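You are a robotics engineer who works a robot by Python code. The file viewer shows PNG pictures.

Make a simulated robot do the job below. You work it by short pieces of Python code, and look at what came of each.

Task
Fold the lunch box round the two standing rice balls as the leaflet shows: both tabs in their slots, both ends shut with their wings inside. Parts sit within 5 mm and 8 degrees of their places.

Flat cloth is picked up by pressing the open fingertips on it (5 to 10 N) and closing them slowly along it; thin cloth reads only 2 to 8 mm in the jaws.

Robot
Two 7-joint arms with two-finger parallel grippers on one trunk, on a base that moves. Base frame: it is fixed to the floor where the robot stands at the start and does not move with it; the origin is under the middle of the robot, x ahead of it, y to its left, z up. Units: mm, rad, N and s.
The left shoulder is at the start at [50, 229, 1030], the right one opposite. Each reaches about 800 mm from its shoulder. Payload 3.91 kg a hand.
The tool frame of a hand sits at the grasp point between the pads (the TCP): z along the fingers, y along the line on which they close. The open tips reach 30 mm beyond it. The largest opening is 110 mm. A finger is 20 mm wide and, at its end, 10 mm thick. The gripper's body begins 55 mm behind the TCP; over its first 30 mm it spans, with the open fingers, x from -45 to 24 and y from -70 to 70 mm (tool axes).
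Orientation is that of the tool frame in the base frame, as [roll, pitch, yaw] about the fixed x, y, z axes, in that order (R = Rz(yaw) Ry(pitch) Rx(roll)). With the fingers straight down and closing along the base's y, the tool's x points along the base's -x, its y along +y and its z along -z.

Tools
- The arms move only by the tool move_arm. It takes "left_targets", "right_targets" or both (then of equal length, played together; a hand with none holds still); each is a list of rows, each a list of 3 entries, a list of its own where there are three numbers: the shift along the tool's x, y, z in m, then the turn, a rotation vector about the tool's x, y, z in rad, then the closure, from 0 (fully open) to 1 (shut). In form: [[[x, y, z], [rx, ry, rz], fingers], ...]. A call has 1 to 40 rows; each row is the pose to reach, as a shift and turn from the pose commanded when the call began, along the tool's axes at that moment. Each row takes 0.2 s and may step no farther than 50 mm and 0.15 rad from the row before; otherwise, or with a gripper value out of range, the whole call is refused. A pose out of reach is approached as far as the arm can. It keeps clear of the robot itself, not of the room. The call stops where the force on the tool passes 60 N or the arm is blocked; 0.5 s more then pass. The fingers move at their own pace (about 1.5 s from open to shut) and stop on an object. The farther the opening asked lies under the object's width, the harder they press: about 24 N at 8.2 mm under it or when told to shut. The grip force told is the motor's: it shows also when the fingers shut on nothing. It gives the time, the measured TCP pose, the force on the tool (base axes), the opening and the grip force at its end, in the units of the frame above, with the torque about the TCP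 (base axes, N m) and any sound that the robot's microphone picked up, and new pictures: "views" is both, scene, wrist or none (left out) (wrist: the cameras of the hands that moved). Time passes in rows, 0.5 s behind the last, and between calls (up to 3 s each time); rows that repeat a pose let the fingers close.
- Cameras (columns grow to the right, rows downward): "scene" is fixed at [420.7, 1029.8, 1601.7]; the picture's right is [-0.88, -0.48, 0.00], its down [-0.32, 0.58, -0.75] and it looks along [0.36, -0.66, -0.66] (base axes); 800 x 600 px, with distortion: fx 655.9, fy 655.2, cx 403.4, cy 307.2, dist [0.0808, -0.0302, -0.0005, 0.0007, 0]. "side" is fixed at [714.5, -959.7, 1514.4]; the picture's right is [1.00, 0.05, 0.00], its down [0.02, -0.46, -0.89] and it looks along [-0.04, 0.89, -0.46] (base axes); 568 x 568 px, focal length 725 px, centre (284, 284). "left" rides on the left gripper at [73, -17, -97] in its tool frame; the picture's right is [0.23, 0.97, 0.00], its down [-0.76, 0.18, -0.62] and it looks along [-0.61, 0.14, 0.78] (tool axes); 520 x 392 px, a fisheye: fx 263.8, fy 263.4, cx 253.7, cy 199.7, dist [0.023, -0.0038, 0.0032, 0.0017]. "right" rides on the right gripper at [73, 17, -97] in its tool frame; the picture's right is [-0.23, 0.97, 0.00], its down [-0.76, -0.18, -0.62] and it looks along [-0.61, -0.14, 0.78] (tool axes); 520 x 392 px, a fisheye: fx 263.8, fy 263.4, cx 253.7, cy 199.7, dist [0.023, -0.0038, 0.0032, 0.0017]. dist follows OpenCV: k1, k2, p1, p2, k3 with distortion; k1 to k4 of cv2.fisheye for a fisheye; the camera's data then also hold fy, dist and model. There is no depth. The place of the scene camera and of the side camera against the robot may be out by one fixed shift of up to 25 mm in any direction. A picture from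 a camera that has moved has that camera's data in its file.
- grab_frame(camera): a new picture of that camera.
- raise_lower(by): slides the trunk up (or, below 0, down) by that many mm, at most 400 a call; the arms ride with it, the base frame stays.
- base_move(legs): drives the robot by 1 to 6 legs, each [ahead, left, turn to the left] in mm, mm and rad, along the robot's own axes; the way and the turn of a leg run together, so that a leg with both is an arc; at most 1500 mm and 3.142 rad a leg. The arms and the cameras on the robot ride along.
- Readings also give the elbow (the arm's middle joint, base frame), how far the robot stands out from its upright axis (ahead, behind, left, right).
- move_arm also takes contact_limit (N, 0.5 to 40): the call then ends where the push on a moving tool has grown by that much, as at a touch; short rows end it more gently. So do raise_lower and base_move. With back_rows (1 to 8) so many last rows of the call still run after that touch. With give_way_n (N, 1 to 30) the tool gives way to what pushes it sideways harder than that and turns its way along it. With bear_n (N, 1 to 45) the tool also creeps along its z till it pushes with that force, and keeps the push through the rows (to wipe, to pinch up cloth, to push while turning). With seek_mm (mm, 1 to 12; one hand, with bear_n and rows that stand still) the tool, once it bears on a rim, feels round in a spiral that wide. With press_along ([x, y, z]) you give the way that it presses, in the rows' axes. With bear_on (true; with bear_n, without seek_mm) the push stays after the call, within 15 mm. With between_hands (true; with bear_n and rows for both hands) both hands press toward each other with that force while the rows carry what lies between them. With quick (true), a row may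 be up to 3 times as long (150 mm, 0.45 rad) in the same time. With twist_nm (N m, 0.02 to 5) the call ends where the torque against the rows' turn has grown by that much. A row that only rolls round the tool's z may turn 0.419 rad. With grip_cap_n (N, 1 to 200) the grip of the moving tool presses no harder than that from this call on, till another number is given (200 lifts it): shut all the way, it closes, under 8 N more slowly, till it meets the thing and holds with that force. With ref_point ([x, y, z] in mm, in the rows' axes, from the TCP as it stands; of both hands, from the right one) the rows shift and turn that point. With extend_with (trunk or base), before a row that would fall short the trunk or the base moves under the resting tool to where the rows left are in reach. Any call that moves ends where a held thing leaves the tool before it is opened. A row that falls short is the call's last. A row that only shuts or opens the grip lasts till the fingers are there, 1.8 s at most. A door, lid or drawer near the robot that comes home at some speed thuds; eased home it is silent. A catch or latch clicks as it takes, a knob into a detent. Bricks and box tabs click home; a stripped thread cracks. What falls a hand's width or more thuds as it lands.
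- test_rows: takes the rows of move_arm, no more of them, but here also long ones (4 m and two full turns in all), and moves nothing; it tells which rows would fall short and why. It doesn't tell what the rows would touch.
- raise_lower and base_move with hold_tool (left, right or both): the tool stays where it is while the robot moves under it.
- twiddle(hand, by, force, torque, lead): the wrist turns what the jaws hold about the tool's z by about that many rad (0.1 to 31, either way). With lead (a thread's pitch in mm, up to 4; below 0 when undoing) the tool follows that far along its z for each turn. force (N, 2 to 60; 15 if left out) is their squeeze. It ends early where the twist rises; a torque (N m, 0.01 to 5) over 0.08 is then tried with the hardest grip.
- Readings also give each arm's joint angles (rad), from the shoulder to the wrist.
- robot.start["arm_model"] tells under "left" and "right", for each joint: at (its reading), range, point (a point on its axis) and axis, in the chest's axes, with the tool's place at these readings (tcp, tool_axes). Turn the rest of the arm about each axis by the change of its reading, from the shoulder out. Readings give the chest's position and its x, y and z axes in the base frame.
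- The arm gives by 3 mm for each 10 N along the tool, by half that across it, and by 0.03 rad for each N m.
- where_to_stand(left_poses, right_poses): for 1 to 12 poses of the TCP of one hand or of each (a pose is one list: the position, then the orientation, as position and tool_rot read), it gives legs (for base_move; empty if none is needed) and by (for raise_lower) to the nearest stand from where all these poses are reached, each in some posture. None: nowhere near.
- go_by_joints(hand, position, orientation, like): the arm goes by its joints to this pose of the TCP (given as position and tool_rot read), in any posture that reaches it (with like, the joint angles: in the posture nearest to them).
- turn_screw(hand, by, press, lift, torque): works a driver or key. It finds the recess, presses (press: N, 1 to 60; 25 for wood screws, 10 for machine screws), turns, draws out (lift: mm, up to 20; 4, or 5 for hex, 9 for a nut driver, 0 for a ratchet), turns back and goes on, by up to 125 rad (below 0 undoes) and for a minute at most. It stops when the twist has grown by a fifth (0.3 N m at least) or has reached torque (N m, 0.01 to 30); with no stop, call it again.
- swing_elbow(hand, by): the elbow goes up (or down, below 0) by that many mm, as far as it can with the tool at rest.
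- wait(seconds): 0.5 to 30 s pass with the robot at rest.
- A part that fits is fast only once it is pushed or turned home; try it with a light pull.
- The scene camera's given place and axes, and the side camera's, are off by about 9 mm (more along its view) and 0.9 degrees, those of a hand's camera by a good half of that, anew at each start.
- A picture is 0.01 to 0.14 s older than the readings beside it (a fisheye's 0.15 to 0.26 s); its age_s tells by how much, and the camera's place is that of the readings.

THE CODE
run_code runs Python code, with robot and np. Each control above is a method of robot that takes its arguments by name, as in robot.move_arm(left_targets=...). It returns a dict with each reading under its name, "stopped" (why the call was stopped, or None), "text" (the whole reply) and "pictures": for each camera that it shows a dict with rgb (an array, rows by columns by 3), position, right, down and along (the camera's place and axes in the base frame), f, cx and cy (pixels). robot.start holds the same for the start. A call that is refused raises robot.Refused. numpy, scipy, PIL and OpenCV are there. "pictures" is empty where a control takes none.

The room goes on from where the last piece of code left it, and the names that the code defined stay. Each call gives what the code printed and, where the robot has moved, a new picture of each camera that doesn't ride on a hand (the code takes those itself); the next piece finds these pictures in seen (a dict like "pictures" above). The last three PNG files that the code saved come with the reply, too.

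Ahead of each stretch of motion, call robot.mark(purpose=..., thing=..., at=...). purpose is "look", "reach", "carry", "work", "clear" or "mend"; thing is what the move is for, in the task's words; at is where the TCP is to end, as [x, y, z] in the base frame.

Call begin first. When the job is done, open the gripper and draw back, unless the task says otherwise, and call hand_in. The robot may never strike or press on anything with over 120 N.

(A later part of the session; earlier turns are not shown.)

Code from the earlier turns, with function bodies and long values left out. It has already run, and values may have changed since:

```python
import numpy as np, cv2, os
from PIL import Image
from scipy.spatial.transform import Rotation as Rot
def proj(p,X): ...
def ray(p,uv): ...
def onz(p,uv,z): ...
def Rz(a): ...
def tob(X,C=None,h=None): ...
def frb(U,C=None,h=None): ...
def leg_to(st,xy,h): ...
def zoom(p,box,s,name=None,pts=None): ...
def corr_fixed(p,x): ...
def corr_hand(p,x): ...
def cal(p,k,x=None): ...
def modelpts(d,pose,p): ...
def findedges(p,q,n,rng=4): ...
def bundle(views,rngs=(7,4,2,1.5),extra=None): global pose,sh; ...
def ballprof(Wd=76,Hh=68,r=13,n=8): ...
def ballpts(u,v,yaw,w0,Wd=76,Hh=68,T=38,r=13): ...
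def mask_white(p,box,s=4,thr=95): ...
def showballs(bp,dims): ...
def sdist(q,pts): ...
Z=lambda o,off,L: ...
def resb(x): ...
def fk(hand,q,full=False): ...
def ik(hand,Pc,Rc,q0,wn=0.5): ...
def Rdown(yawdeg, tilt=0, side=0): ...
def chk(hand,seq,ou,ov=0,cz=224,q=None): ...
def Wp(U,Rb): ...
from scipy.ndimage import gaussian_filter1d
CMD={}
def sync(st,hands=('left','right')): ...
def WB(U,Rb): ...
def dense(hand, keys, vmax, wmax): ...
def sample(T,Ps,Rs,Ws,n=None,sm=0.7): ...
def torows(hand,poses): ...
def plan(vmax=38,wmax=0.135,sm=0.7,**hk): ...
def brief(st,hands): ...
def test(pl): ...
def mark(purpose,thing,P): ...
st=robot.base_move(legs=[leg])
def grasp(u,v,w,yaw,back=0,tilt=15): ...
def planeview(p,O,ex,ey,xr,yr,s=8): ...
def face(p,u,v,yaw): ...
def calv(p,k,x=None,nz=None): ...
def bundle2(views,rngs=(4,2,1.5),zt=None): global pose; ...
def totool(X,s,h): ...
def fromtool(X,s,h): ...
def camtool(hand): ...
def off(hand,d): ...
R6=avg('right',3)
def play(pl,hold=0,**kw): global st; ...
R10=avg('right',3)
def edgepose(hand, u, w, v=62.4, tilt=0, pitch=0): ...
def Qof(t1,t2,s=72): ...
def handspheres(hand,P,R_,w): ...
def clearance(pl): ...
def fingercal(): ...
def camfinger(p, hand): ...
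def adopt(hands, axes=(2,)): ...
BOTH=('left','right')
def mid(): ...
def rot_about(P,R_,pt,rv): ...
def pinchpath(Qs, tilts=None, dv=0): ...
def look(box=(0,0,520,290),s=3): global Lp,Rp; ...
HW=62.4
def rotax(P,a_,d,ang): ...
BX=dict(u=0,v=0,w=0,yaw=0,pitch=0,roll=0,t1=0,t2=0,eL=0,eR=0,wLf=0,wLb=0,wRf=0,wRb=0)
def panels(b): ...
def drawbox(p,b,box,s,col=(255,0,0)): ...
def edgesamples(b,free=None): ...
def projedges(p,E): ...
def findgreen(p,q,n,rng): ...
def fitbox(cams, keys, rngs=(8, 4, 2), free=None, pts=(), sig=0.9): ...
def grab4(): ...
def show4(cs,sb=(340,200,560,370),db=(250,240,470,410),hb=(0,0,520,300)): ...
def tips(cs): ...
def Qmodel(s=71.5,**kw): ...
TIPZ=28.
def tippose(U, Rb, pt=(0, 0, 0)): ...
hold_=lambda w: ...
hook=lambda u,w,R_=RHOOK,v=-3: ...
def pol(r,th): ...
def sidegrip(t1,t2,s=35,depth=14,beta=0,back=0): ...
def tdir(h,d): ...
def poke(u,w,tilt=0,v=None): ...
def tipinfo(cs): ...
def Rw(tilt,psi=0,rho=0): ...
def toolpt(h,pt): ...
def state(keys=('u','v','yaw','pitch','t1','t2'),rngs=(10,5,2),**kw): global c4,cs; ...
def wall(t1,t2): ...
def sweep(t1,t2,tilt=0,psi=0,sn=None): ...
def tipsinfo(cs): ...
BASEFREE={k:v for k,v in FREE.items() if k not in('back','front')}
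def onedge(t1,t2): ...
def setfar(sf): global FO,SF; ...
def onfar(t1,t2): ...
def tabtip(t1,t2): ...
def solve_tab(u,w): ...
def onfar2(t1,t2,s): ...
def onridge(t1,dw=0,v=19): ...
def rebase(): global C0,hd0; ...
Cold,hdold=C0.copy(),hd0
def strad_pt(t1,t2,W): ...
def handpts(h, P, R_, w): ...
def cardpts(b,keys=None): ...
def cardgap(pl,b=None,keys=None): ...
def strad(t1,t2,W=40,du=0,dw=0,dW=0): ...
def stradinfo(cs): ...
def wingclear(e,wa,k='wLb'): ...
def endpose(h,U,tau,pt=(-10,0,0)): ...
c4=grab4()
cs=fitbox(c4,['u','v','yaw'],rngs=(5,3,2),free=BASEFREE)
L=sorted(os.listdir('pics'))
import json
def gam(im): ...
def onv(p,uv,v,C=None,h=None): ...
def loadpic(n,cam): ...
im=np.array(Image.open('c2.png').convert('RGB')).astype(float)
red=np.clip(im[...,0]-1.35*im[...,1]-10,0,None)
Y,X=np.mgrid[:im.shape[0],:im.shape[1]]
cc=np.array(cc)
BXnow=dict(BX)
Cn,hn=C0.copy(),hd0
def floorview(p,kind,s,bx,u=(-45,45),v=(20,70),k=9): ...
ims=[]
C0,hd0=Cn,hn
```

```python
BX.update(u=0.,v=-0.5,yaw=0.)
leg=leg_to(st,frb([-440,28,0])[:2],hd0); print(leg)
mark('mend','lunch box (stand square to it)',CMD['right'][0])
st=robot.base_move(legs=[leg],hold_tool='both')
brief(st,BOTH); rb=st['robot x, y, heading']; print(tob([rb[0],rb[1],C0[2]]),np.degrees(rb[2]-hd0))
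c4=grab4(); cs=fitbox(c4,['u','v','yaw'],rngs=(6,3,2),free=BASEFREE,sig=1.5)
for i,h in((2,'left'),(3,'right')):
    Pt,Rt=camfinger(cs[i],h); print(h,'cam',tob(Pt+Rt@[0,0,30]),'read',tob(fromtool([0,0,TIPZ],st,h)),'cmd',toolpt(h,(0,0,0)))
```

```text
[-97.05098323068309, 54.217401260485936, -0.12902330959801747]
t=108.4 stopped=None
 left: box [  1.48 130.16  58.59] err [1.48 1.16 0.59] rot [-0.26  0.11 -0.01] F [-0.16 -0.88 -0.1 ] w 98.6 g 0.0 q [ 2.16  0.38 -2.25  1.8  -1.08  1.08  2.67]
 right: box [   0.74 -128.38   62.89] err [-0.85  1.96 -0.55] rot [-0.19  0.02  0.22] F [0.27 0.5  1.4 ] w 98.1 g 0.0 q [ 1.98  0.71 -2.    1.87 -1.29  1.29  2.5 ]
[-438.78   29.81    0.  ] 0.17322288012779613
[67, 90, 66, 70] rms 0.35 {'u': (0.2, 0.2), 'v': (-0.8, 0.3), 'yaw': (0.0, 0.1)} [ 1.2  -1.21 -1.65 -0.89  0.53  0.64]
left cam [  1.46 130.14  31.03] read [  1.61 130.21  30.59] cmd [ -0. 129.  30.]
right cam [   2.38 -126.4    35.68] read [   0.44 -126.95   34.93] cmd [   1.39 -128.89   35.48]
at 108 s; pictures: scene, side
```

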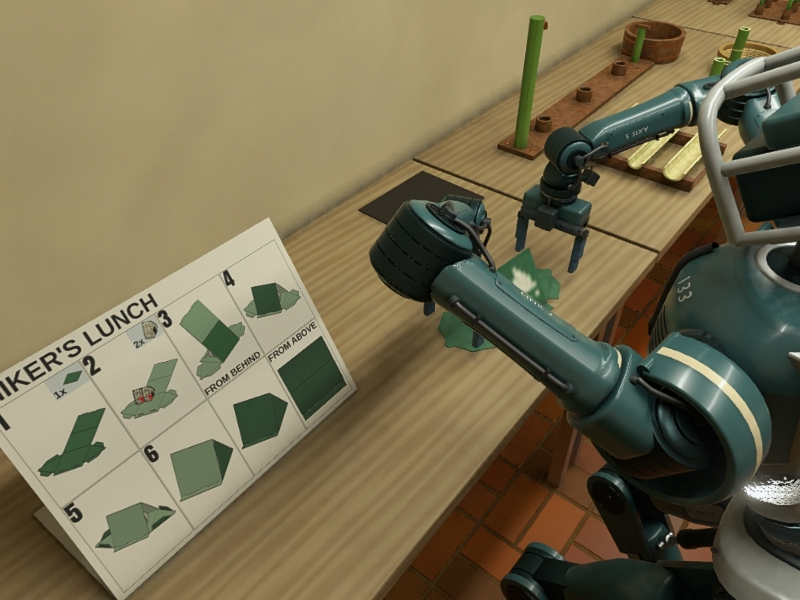

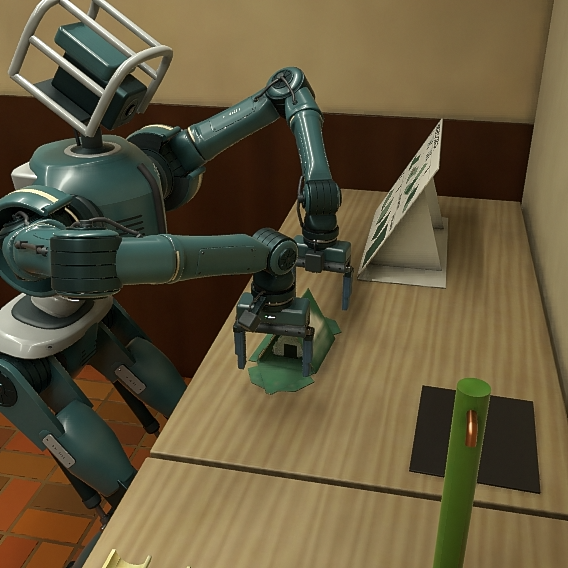

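```python
CMD['left']=(off('left',[1.3,1.1,0.7]),CMD['left'][1]); CMD['right']=(off('right',[0,2.1,0]),CMD['right'][1])
BX.update(u=0.,v=-0.7,yaw=0.)
def tappose(v): return (*endpose('right',(0,v,20),15),79)
rows=plan(right=[tappose(146.7)])['right']+[tappose(v) for v in(121.7,82.7,43.7,33.7)]
plA={'right':rows}; test(plA); clearance(plA)
mark('mend','rice balls (slide them back to their places)',rows[-1][0])
play(plA,hold=1)
BX.update(v=29); c4=grab4(); cs=fitbox(c4,['u','v','yaw'],rngs=(10,5,3,2),free=BASEFREE,sig=1.5); show4(cs)
bx=dict(u=BX['u'],v=BX['v'],yaw=BX['yaw'])
Image.fromarray(np.hstack([floorview(c4[2][1],'left',1,bx),floorview(c4[3][1],'right',-1,bx)])).save('g.png')
```

```text
9 rows: every row is in reach
hand-hand 95.0 8 leaflet 146.0 0 table 84.0 q {'left': array([ 2.16,  0.39, -2.26,  1.8 , -1.08,  1.08,  2.66]), 'right': array([ 1.88,  0.6 , -1.96,  1.84, -1.26,  1.07,  2.7 ])}
t=110.5 stopped=None
 right: box [  1.02 -51.09  44.39] err [ 1.02 -0.49 -0.07] rot [-0.22  0.33  0.18] F [ 0.51 -1.   -1.1 ] w 79.0 g 0.0 q [ 1.87  0.61 -1.96  1.85 -1.27  1.07  2.71]
 # right joints allow a turn about the tool's z of: [0.698, -5.76]
[66, 73, 61, 67] rms 0.39 {'u': (-1.0, 0.2), 'v': (28.2, 0.3), 'yaw': (0.2, 0.1)} [ 2.7  -1.91 -1.73 -0.99 -0.63  0.65]
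[61] rms 0.22 {} [ 2.73 -1.95 -1.74]
   face at 39.2
[67] rms 0.37 {} [-1.01 -0.64  0.66]
   face at 44.1
at 111 s; pictures: scene, side, f.png, h.png, g.png
```

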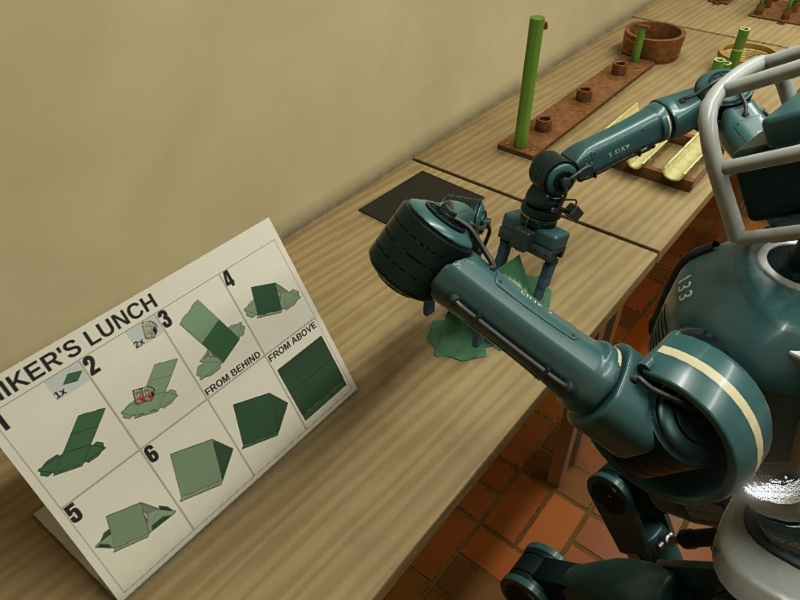

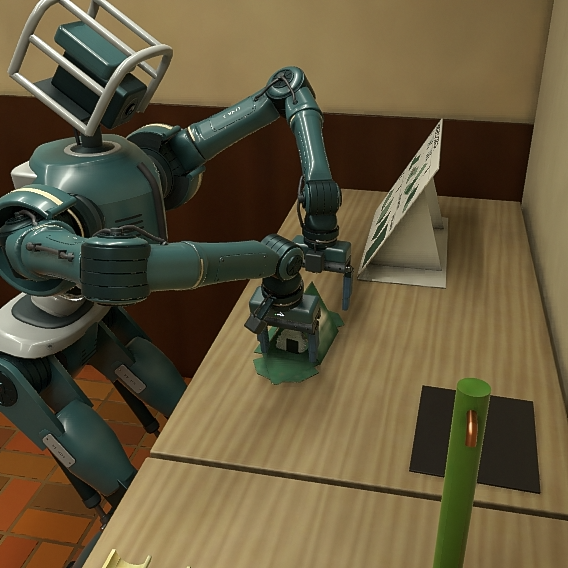

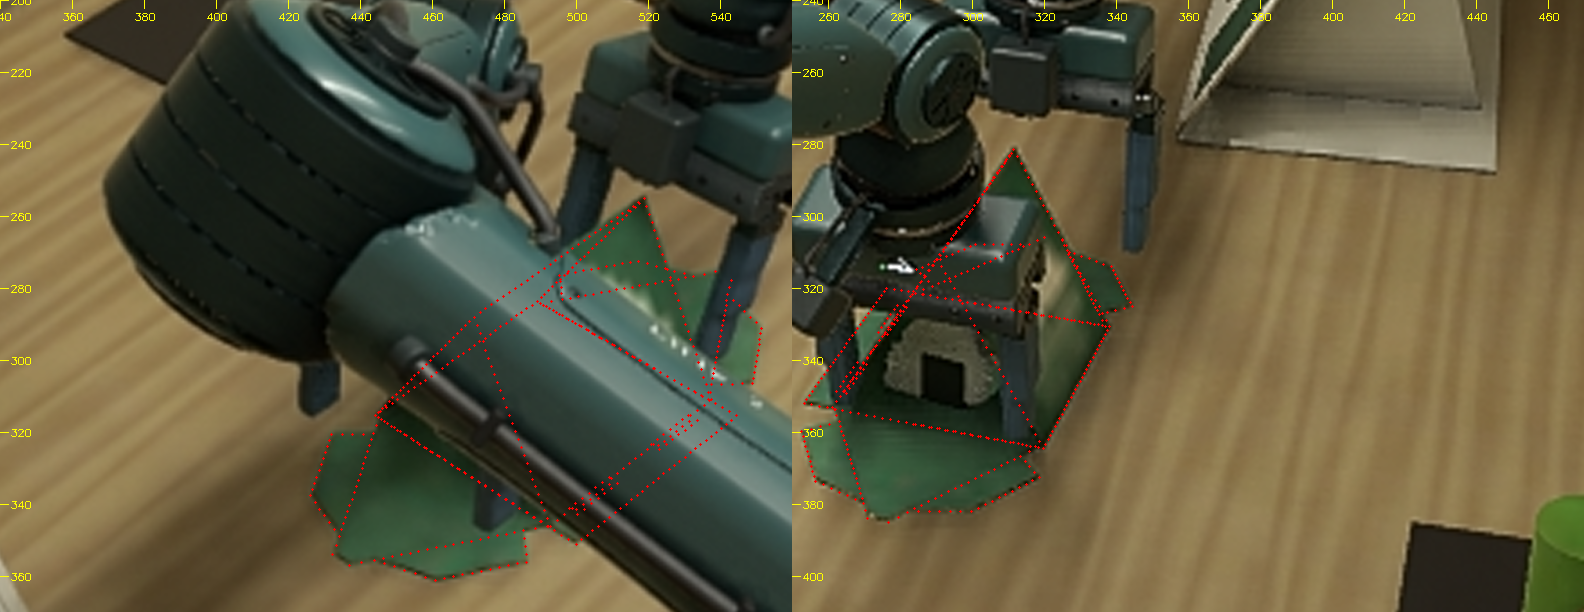

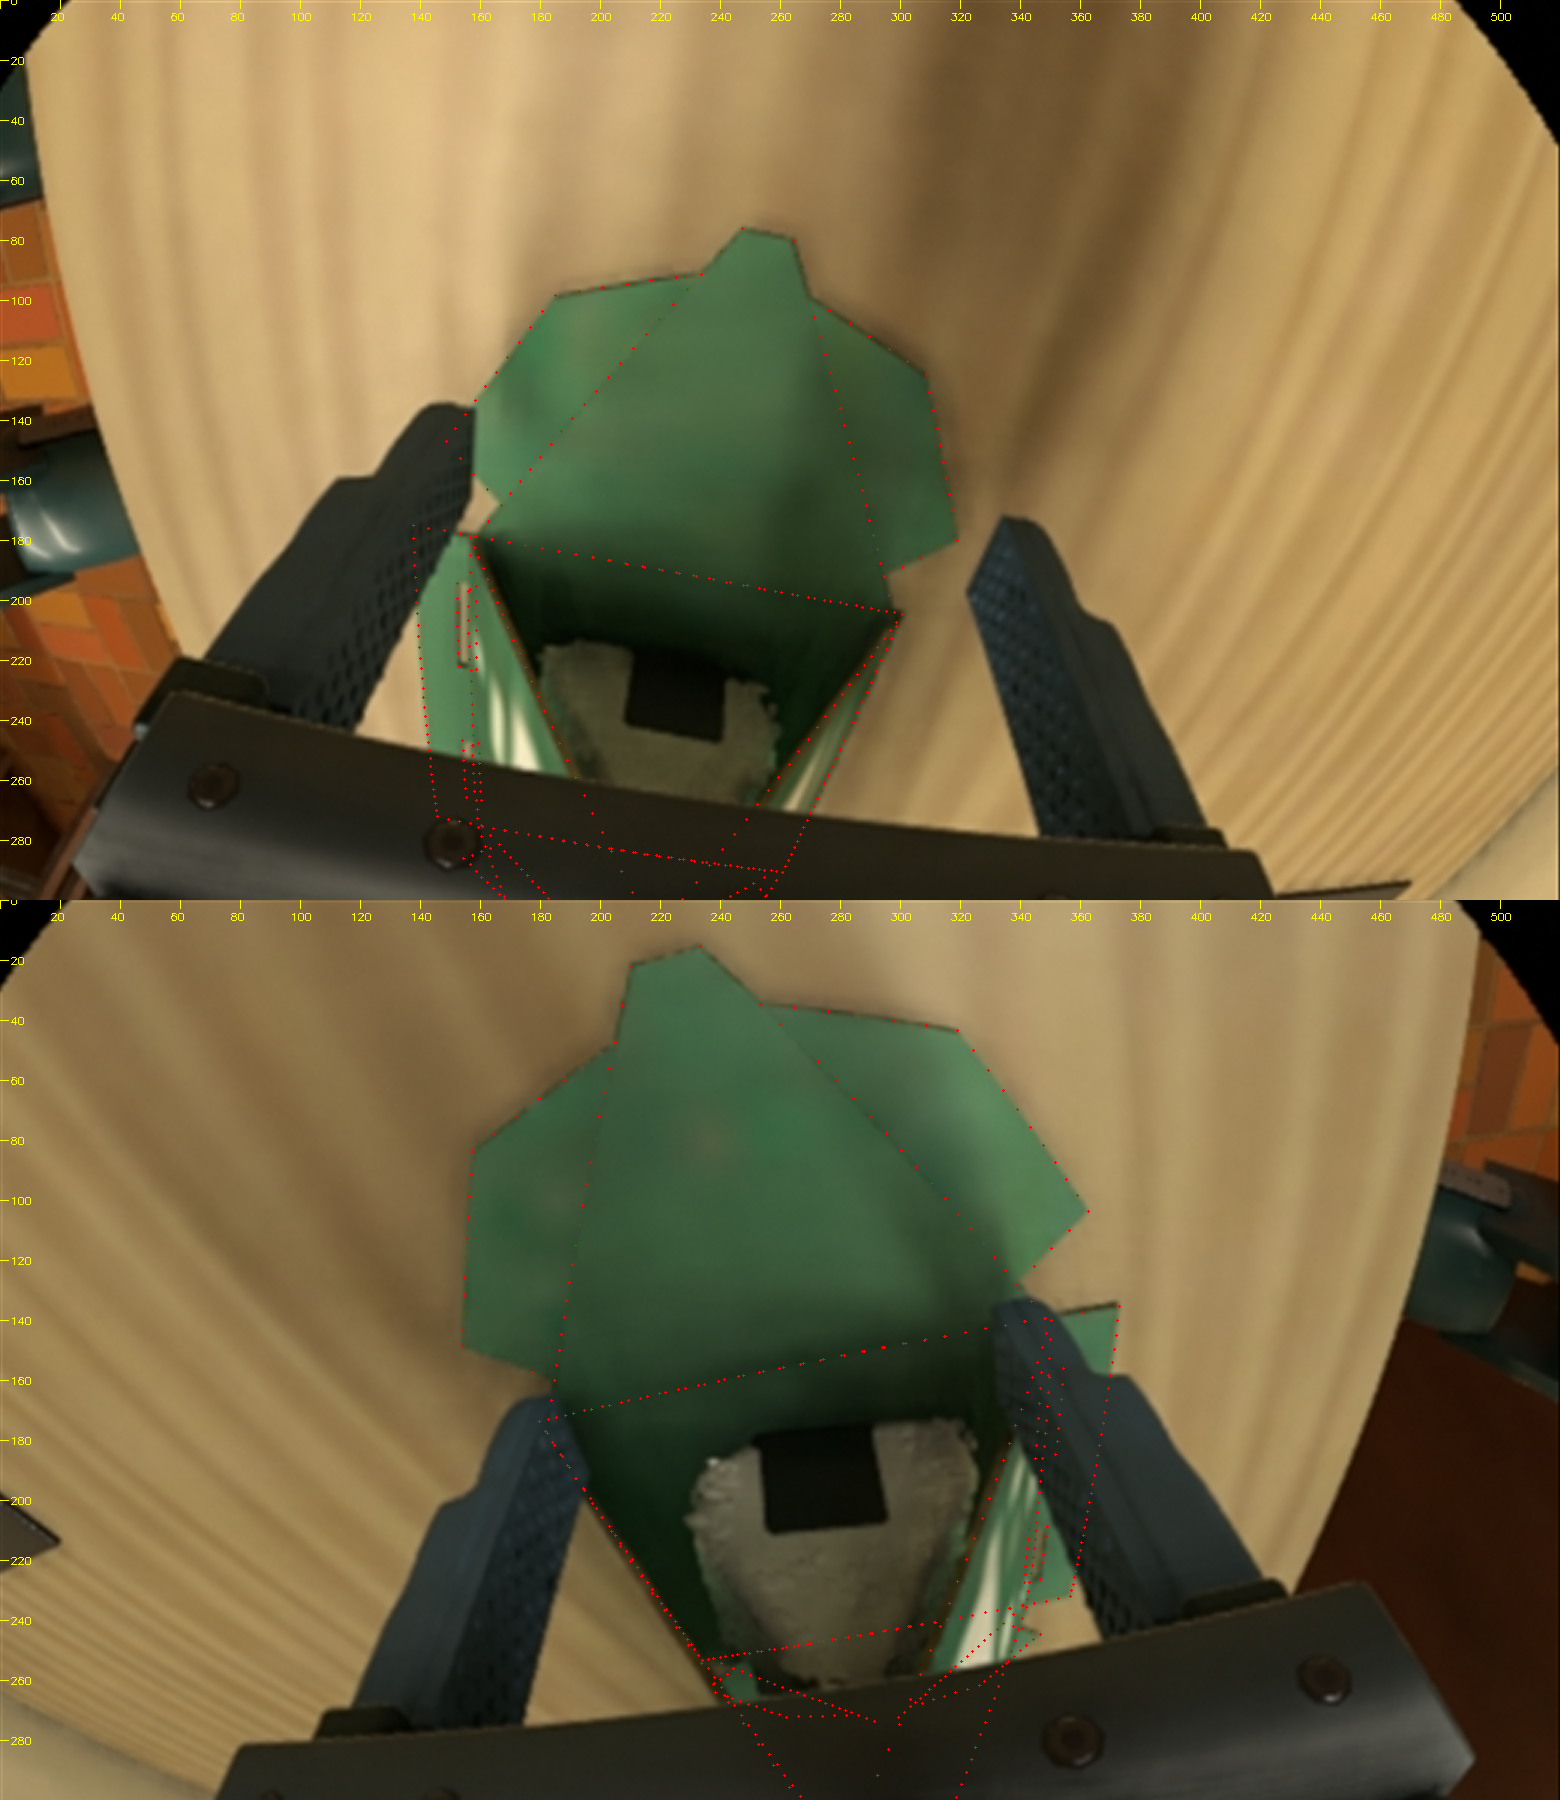

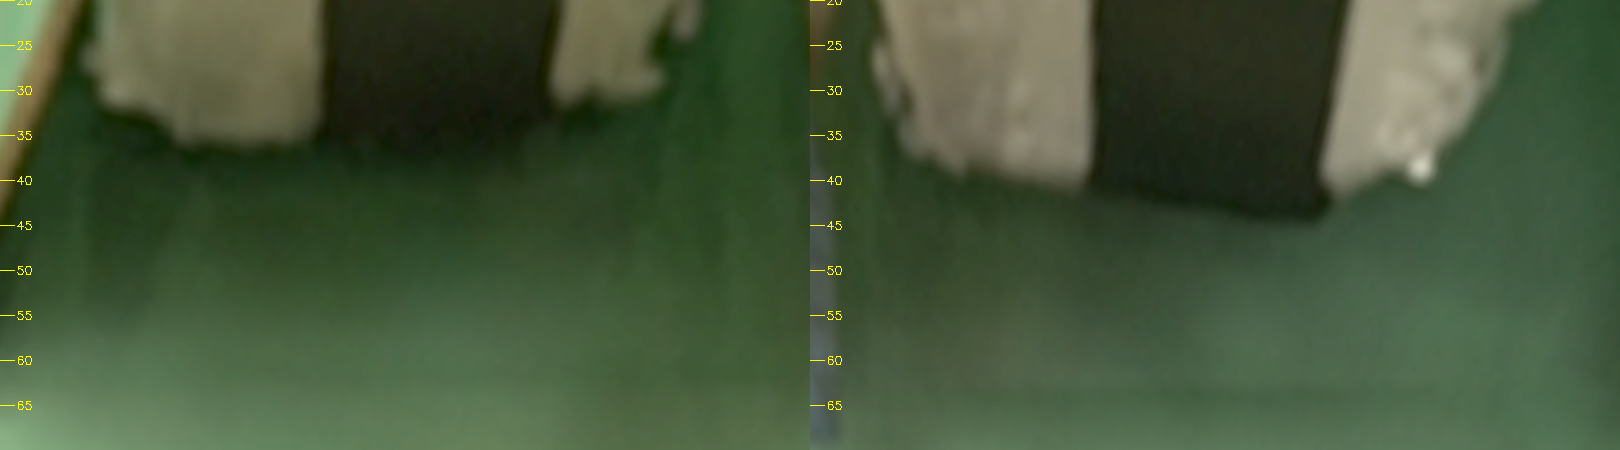

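```python
a=zoom(c4[2][1],(170,200,270,270),8); b=zoom(c4[3][1],(225,160,325,230),8)
Image.fromarray(gam(np.hstack([a,b]))).save('f.png')
T=[]
for n in(110,116,161,208,222,241,303,331,346,360,374,389):
    im=loadpic(n,'right')['rgb'].copy(); cv2.putText(im,str(n),(10,380),0,0.7,(255,255,255),2); T.append(im)
Image.fromarray(np.vstack([np.hstack(T[i:i+3]) for i in range(0,12,3)])).save('h.png')
```

```text
at 111 s; pictures: f.png, h.png
```

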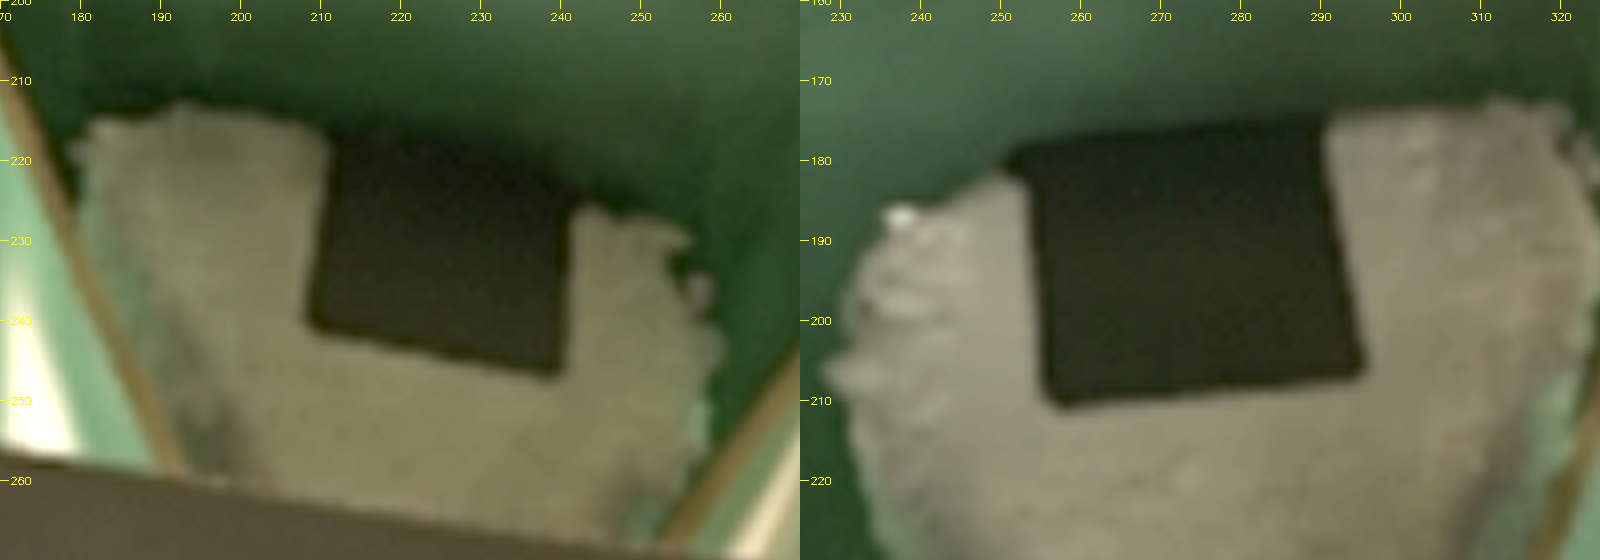

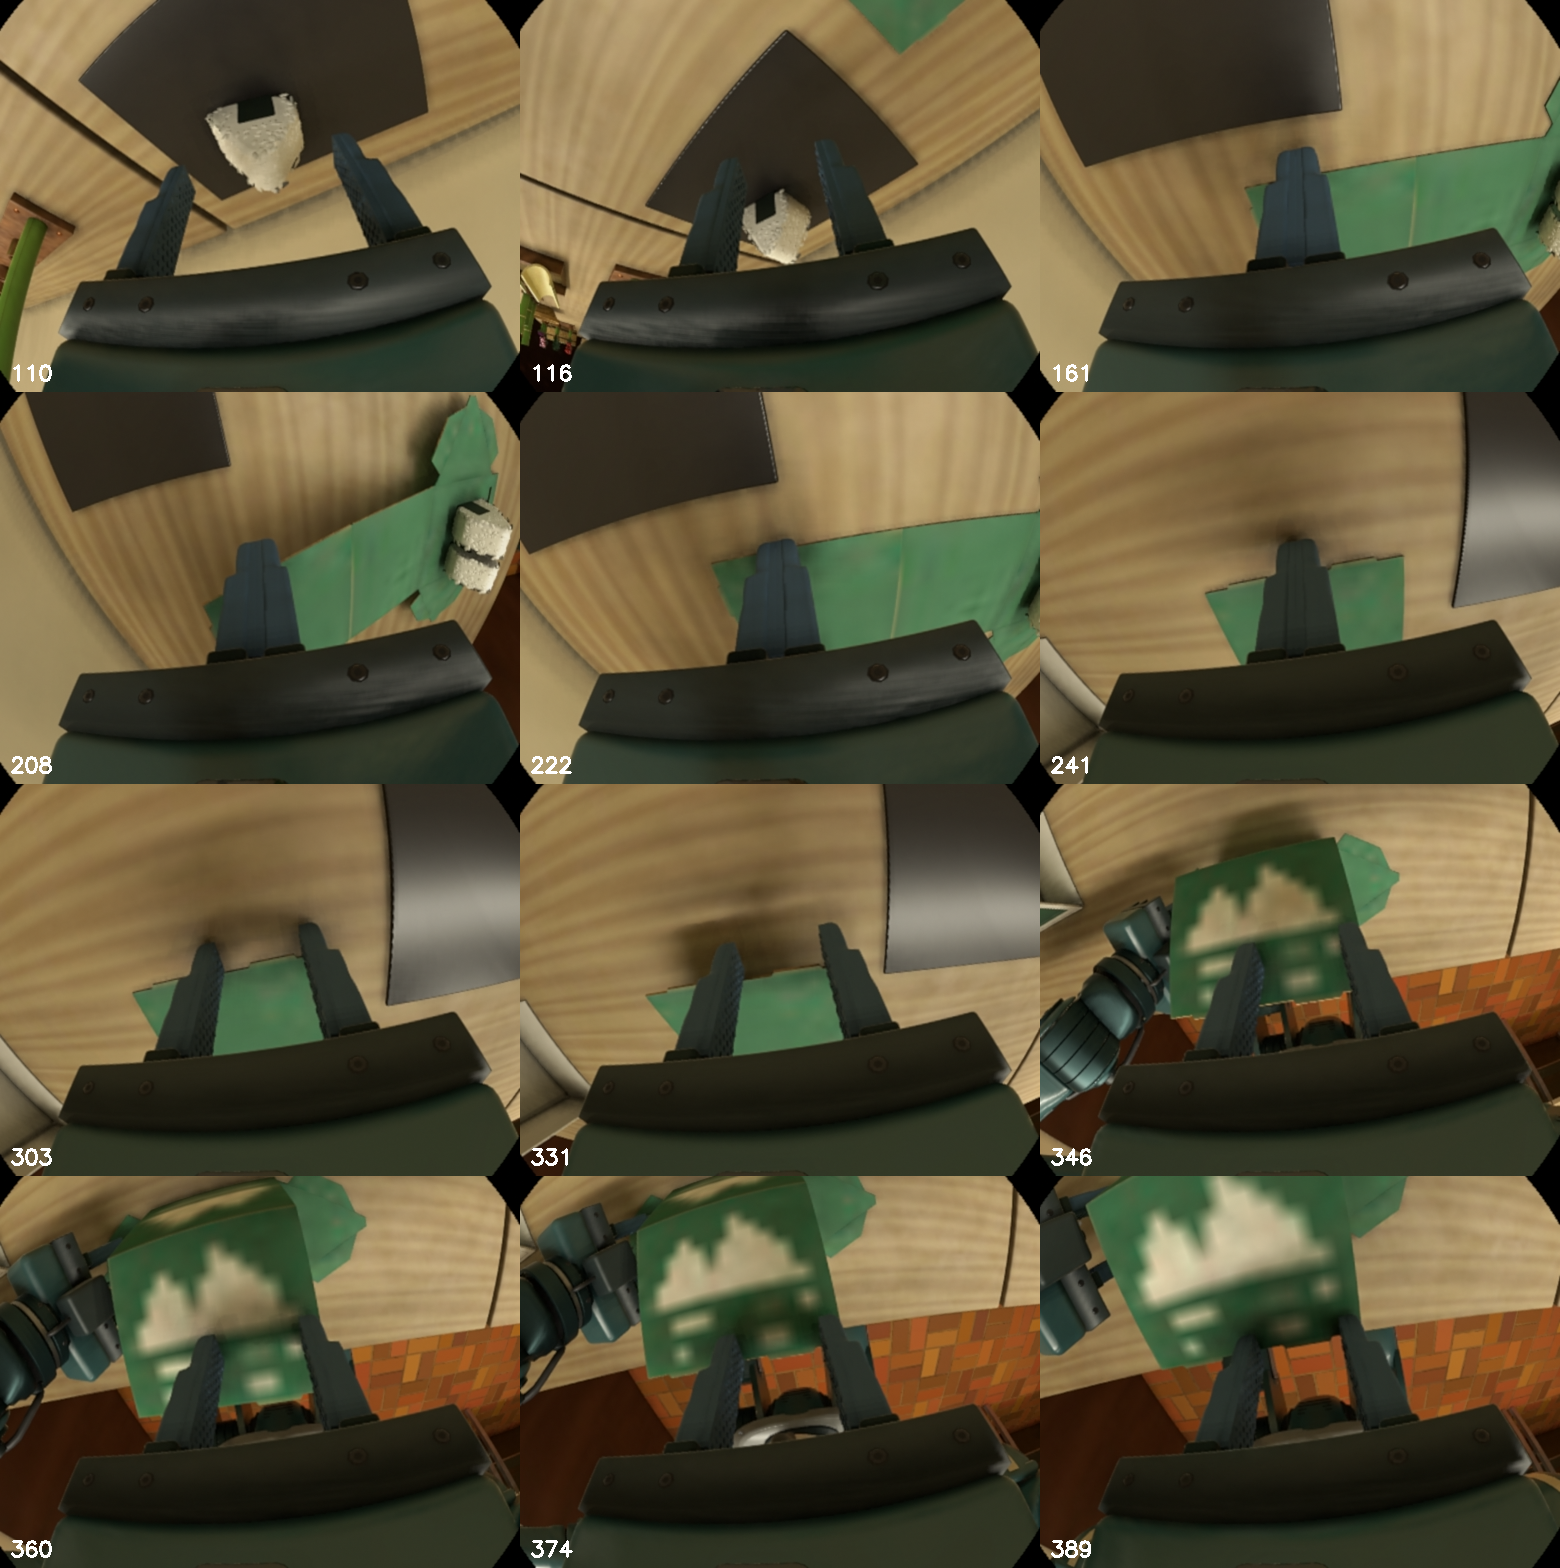

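```python
def loc(X): return (X-[BX['u'],BX['v'],0])@Rz(np.radians(BX['yaw']))
def noritop(p,uv):
    X=loc(tob(onz(p,np.array(uv,float),C0[2]+28.0))); d=X[1]-X[0]; print(' top corners',X[:,:2].ravel(),'mid',X.mean(0)[:2],'yaw %.1f'%np.degrees(np.arctan(d[1]/d[0])),'len %.1f'%np.linalg.norm(d))
noritop(cs[2],[(208.3,241.3),(240.6,247.6)]); noritop(cs[3],[(255.6,211.3),(296,207.2)])
BXnow=dict(BX); csnow=cs
C0,hd0=Cold,hdold; BX.update(u=-19,v=0,yaw=0,pitch=14.5,t1=0,t2=0)
print([f for f in L if 198<=int(f[:3])<=210 and f.endswith('png')])
cc=[('scene',cal(loadpic(199,'scene'),'scene')),('side',cal(loadpic(202,'side'),'side')),('right',cal(loadpic(208,'right'),'right'))]
q=fitbox(cc,['u','v','yaw','pitch'],rngs=(8,5,3,2),free=BASEFREE,sig=2)
Rb=Rot.from_euler('xyz',[0,-BX['pitch'],BX['yaw']],degrees=True).as_matrix(); pv=np.array([-69.9,0,0])
k=10; V,Sx=np.meshgrid(np.arange(-70,70,1/k),np.arange(-15,55,1/k))
P=np.stack([31.0-0.5*Sx.ravel(),V.ravel(),21+0.866*Sx.ravel()],1)
P=(P-pv)@Rb.T+Rz(np.radians(BX['yaw']))@pv+[BX['u'],BX['v'],0]
uv=proj(q[2],frb(P)).reshape(*V.shape,2).astype(np.float32); im=cv2.remap(q[2]['rgb'],uv[...,0],uv[...,1],cv2.INTER_CUBIC)[::-1].copy()
for x in range(-65,70,5): cv2.line(im,((x+70)*k,0),((x+70)*k,700 if x%20==0 else 15),(255,0,0),1); cv2.putText(im,str(x),((x+70)*k-10,30),0,0.4,(255,255,0),1)
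Image.fromarray(im).save('f.png'); Image.fromarray(drawbox(q[2],BX,(380,0,520,240),5)).save('h.png')
C0,hd0=Cn,hn; BX.update(BXnow)
```

```text
top corners [-8.84 35.25 15.21 34.12] mid [ 3.18 34.68] yaw -2.7 len 24.1
 top corners [ 10.59 -44.14 -13.73 -40.75] mid [ -1.57 -42.44] yaw -7.9 len 24.6
['199_scene.png', '200_scene.png', '201_scene.png', '202_side.png', '203_side.png', '204_side.png', '205_left.png', '206_left.png', '207_left.png', '208_right.png', '209_right.png', '210_right.png']
[64, 75, 86] rms 0.29 {'u': (-19.0, 0.2), 'v': (0.2, 0.2), 'yaw': (-0.2, 0.1), 'pitch': (15.1, 0.1)} [ 0.35 -0.6   0.7 ]
at 111 s; pictures: f.png, h.png
```

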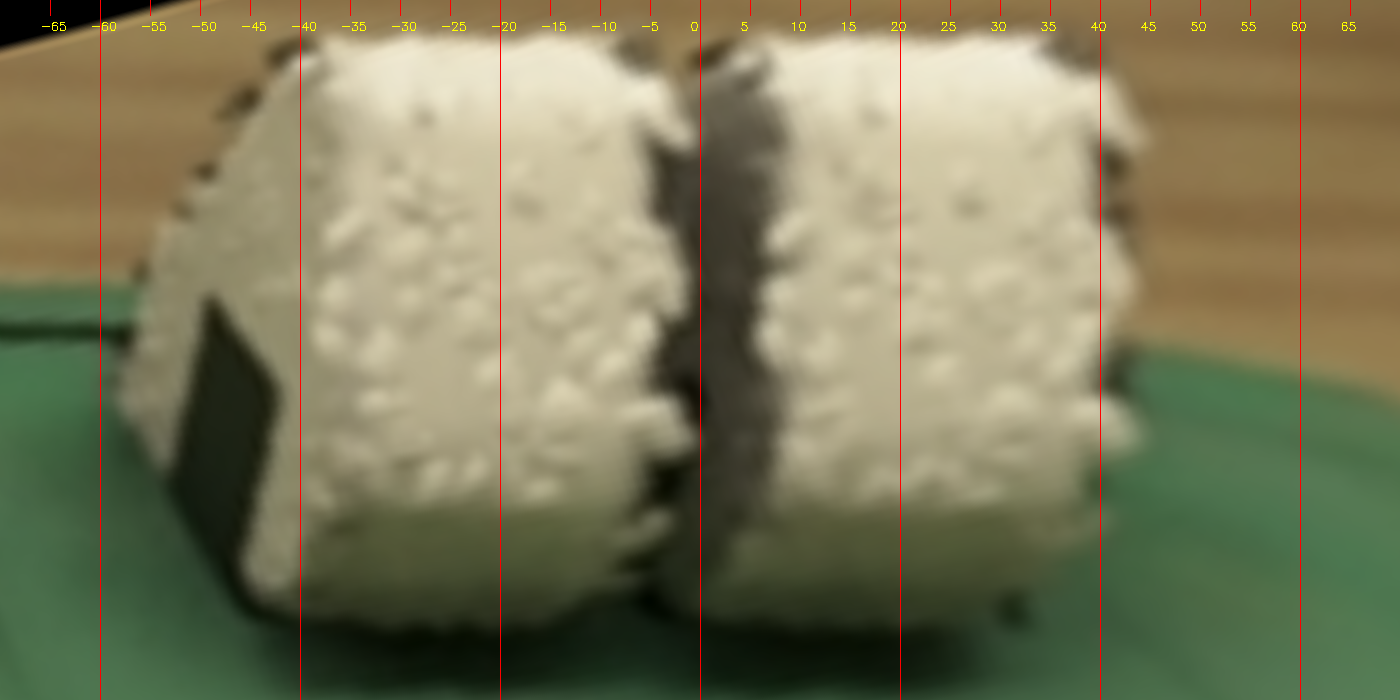

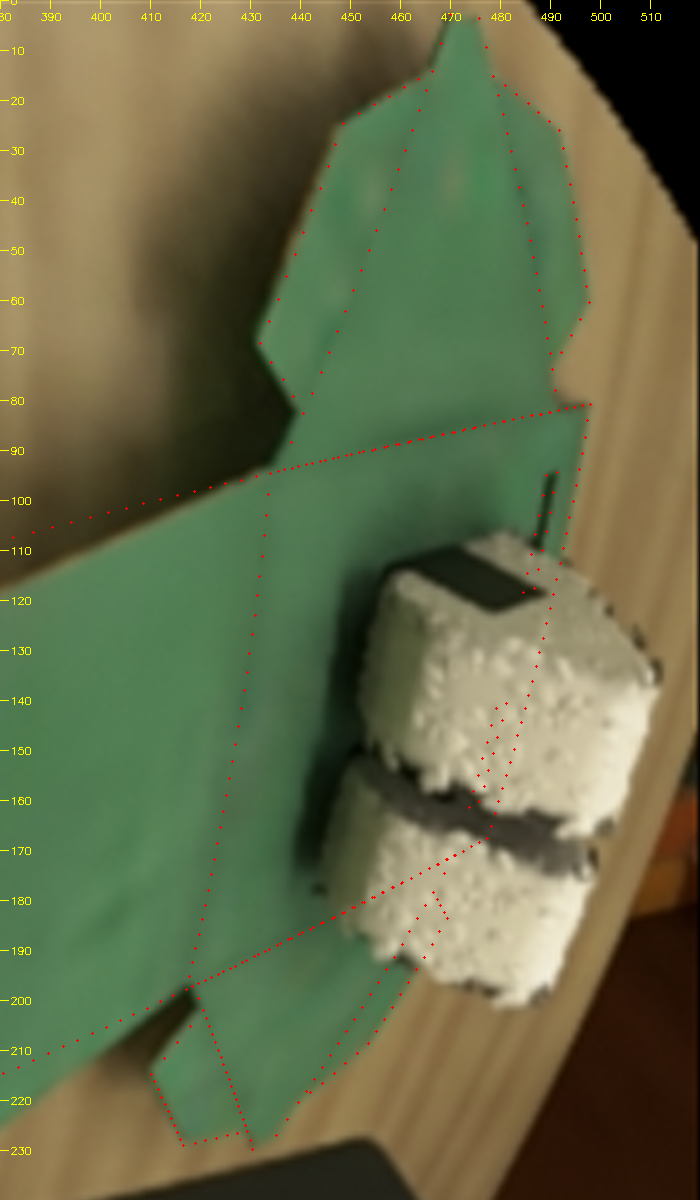

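```python
rebase()
tn=np.tan(np.radians(20))
def tapL(d): return (*endpose('left',(-d*tn,HW+d,20),15),79)
rpre=(*endpose('right',(7,HW+19+16,20),45),16)
pre=plan(left=[tapL(51)],right=[(*endpose('right',(1,HW+14,23),20),66),rpre])
run=[tapL(d) for d in(36,12,-12,-19)]
plA={'left':pre['left']+run,'right':pre['right']+[pre['right'][-1]]*len(run)}
test(plA); clearance(plA); cardgap(pre)
print(handpts('right',*rpre)[:,2].min(), handpts('right',*rpre)[-8:,2].min())
mark('mend','rice balls (slide them back to their places)',run[-1][0])
play(plA,hold=1)
BX.update(v=-19,u=7); c4=grab4(); cs=fitbox(c4,['u','v','yaw'],rngs=(10,5,3,2),free=BASEFREE,sig=1.5); show4(cs)
bx=dict(u=BX['u'],v=BX['v'],yaw=BX['yaw'])
Image.fromarray(np.hstack([floorview(c4[2][1],'left',1,bx),floorview(c4[3][1],'right',-1,bx)])).save('g.png')
```

```text
C0 [692.77 183.25 802.41] hd -16.364034440725398
11 rows: every row is in reach
hand-hand 105.0 0 leaflet 115.0 6 table 23.0 q {'left': array([ 2.05,  0.44, -2.19,  1.8 , -1.06,  0.88,  2.63]), 'right': array([ 1.57,  0.97, -1.78,  1.85, -0.97,  0.83,  2.13])}
left card gap [24. 26. 23. 19. 16. 14. 14.]
right card gap [ 3.  6. 12.  9.  6.  5.  5.]
5.857864376269049 22.12132034355966
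t=113.4 stopped=None
 left: box [ 7.65 58.89 44.69] err [ 0.74 -1.42  0.23] rot [-0.06  0.22  0.12] F [-0.15  1.21  0.6 ] w 79.5 g 0.0 q [ 2.04  0.43 -2.18  1.79 -1.06  0.89  2.63]
 right: box [   6.01 -124.71   33.39] err [-0.99 -0.44  0.66] rot [0.09 0.08 0.19] F [ 0.22 -0.04 -0.2 ] w 28.0 g 0.1 q [ 1.57  0.98 -1.78  1.85 -0.97  0.83  2.14]
 # left joints allow a turn about the tool's z of: [5.76, -0.698]
 # right joints allow a turn about the tool's z of: [1.396, -5.236]
[44, 49, 76, 68] rms 0.57 {'u': (3.8, 0.2), 'v': (-20.2, 0.3), 'yaw': (-0.9, 0.1)} [ 1.66 -1.24  1.79 -0.53  0.27  3.52]
[76] rms 0.53 {} [ 1.69 -1.27  1.81]
   face at 45.6
[68] rms 0.57 {} [-0.55  0.28  3.54]
   face at 38.4
at 114 s; pictures: scene, side, f.png, h.png, g.png
```

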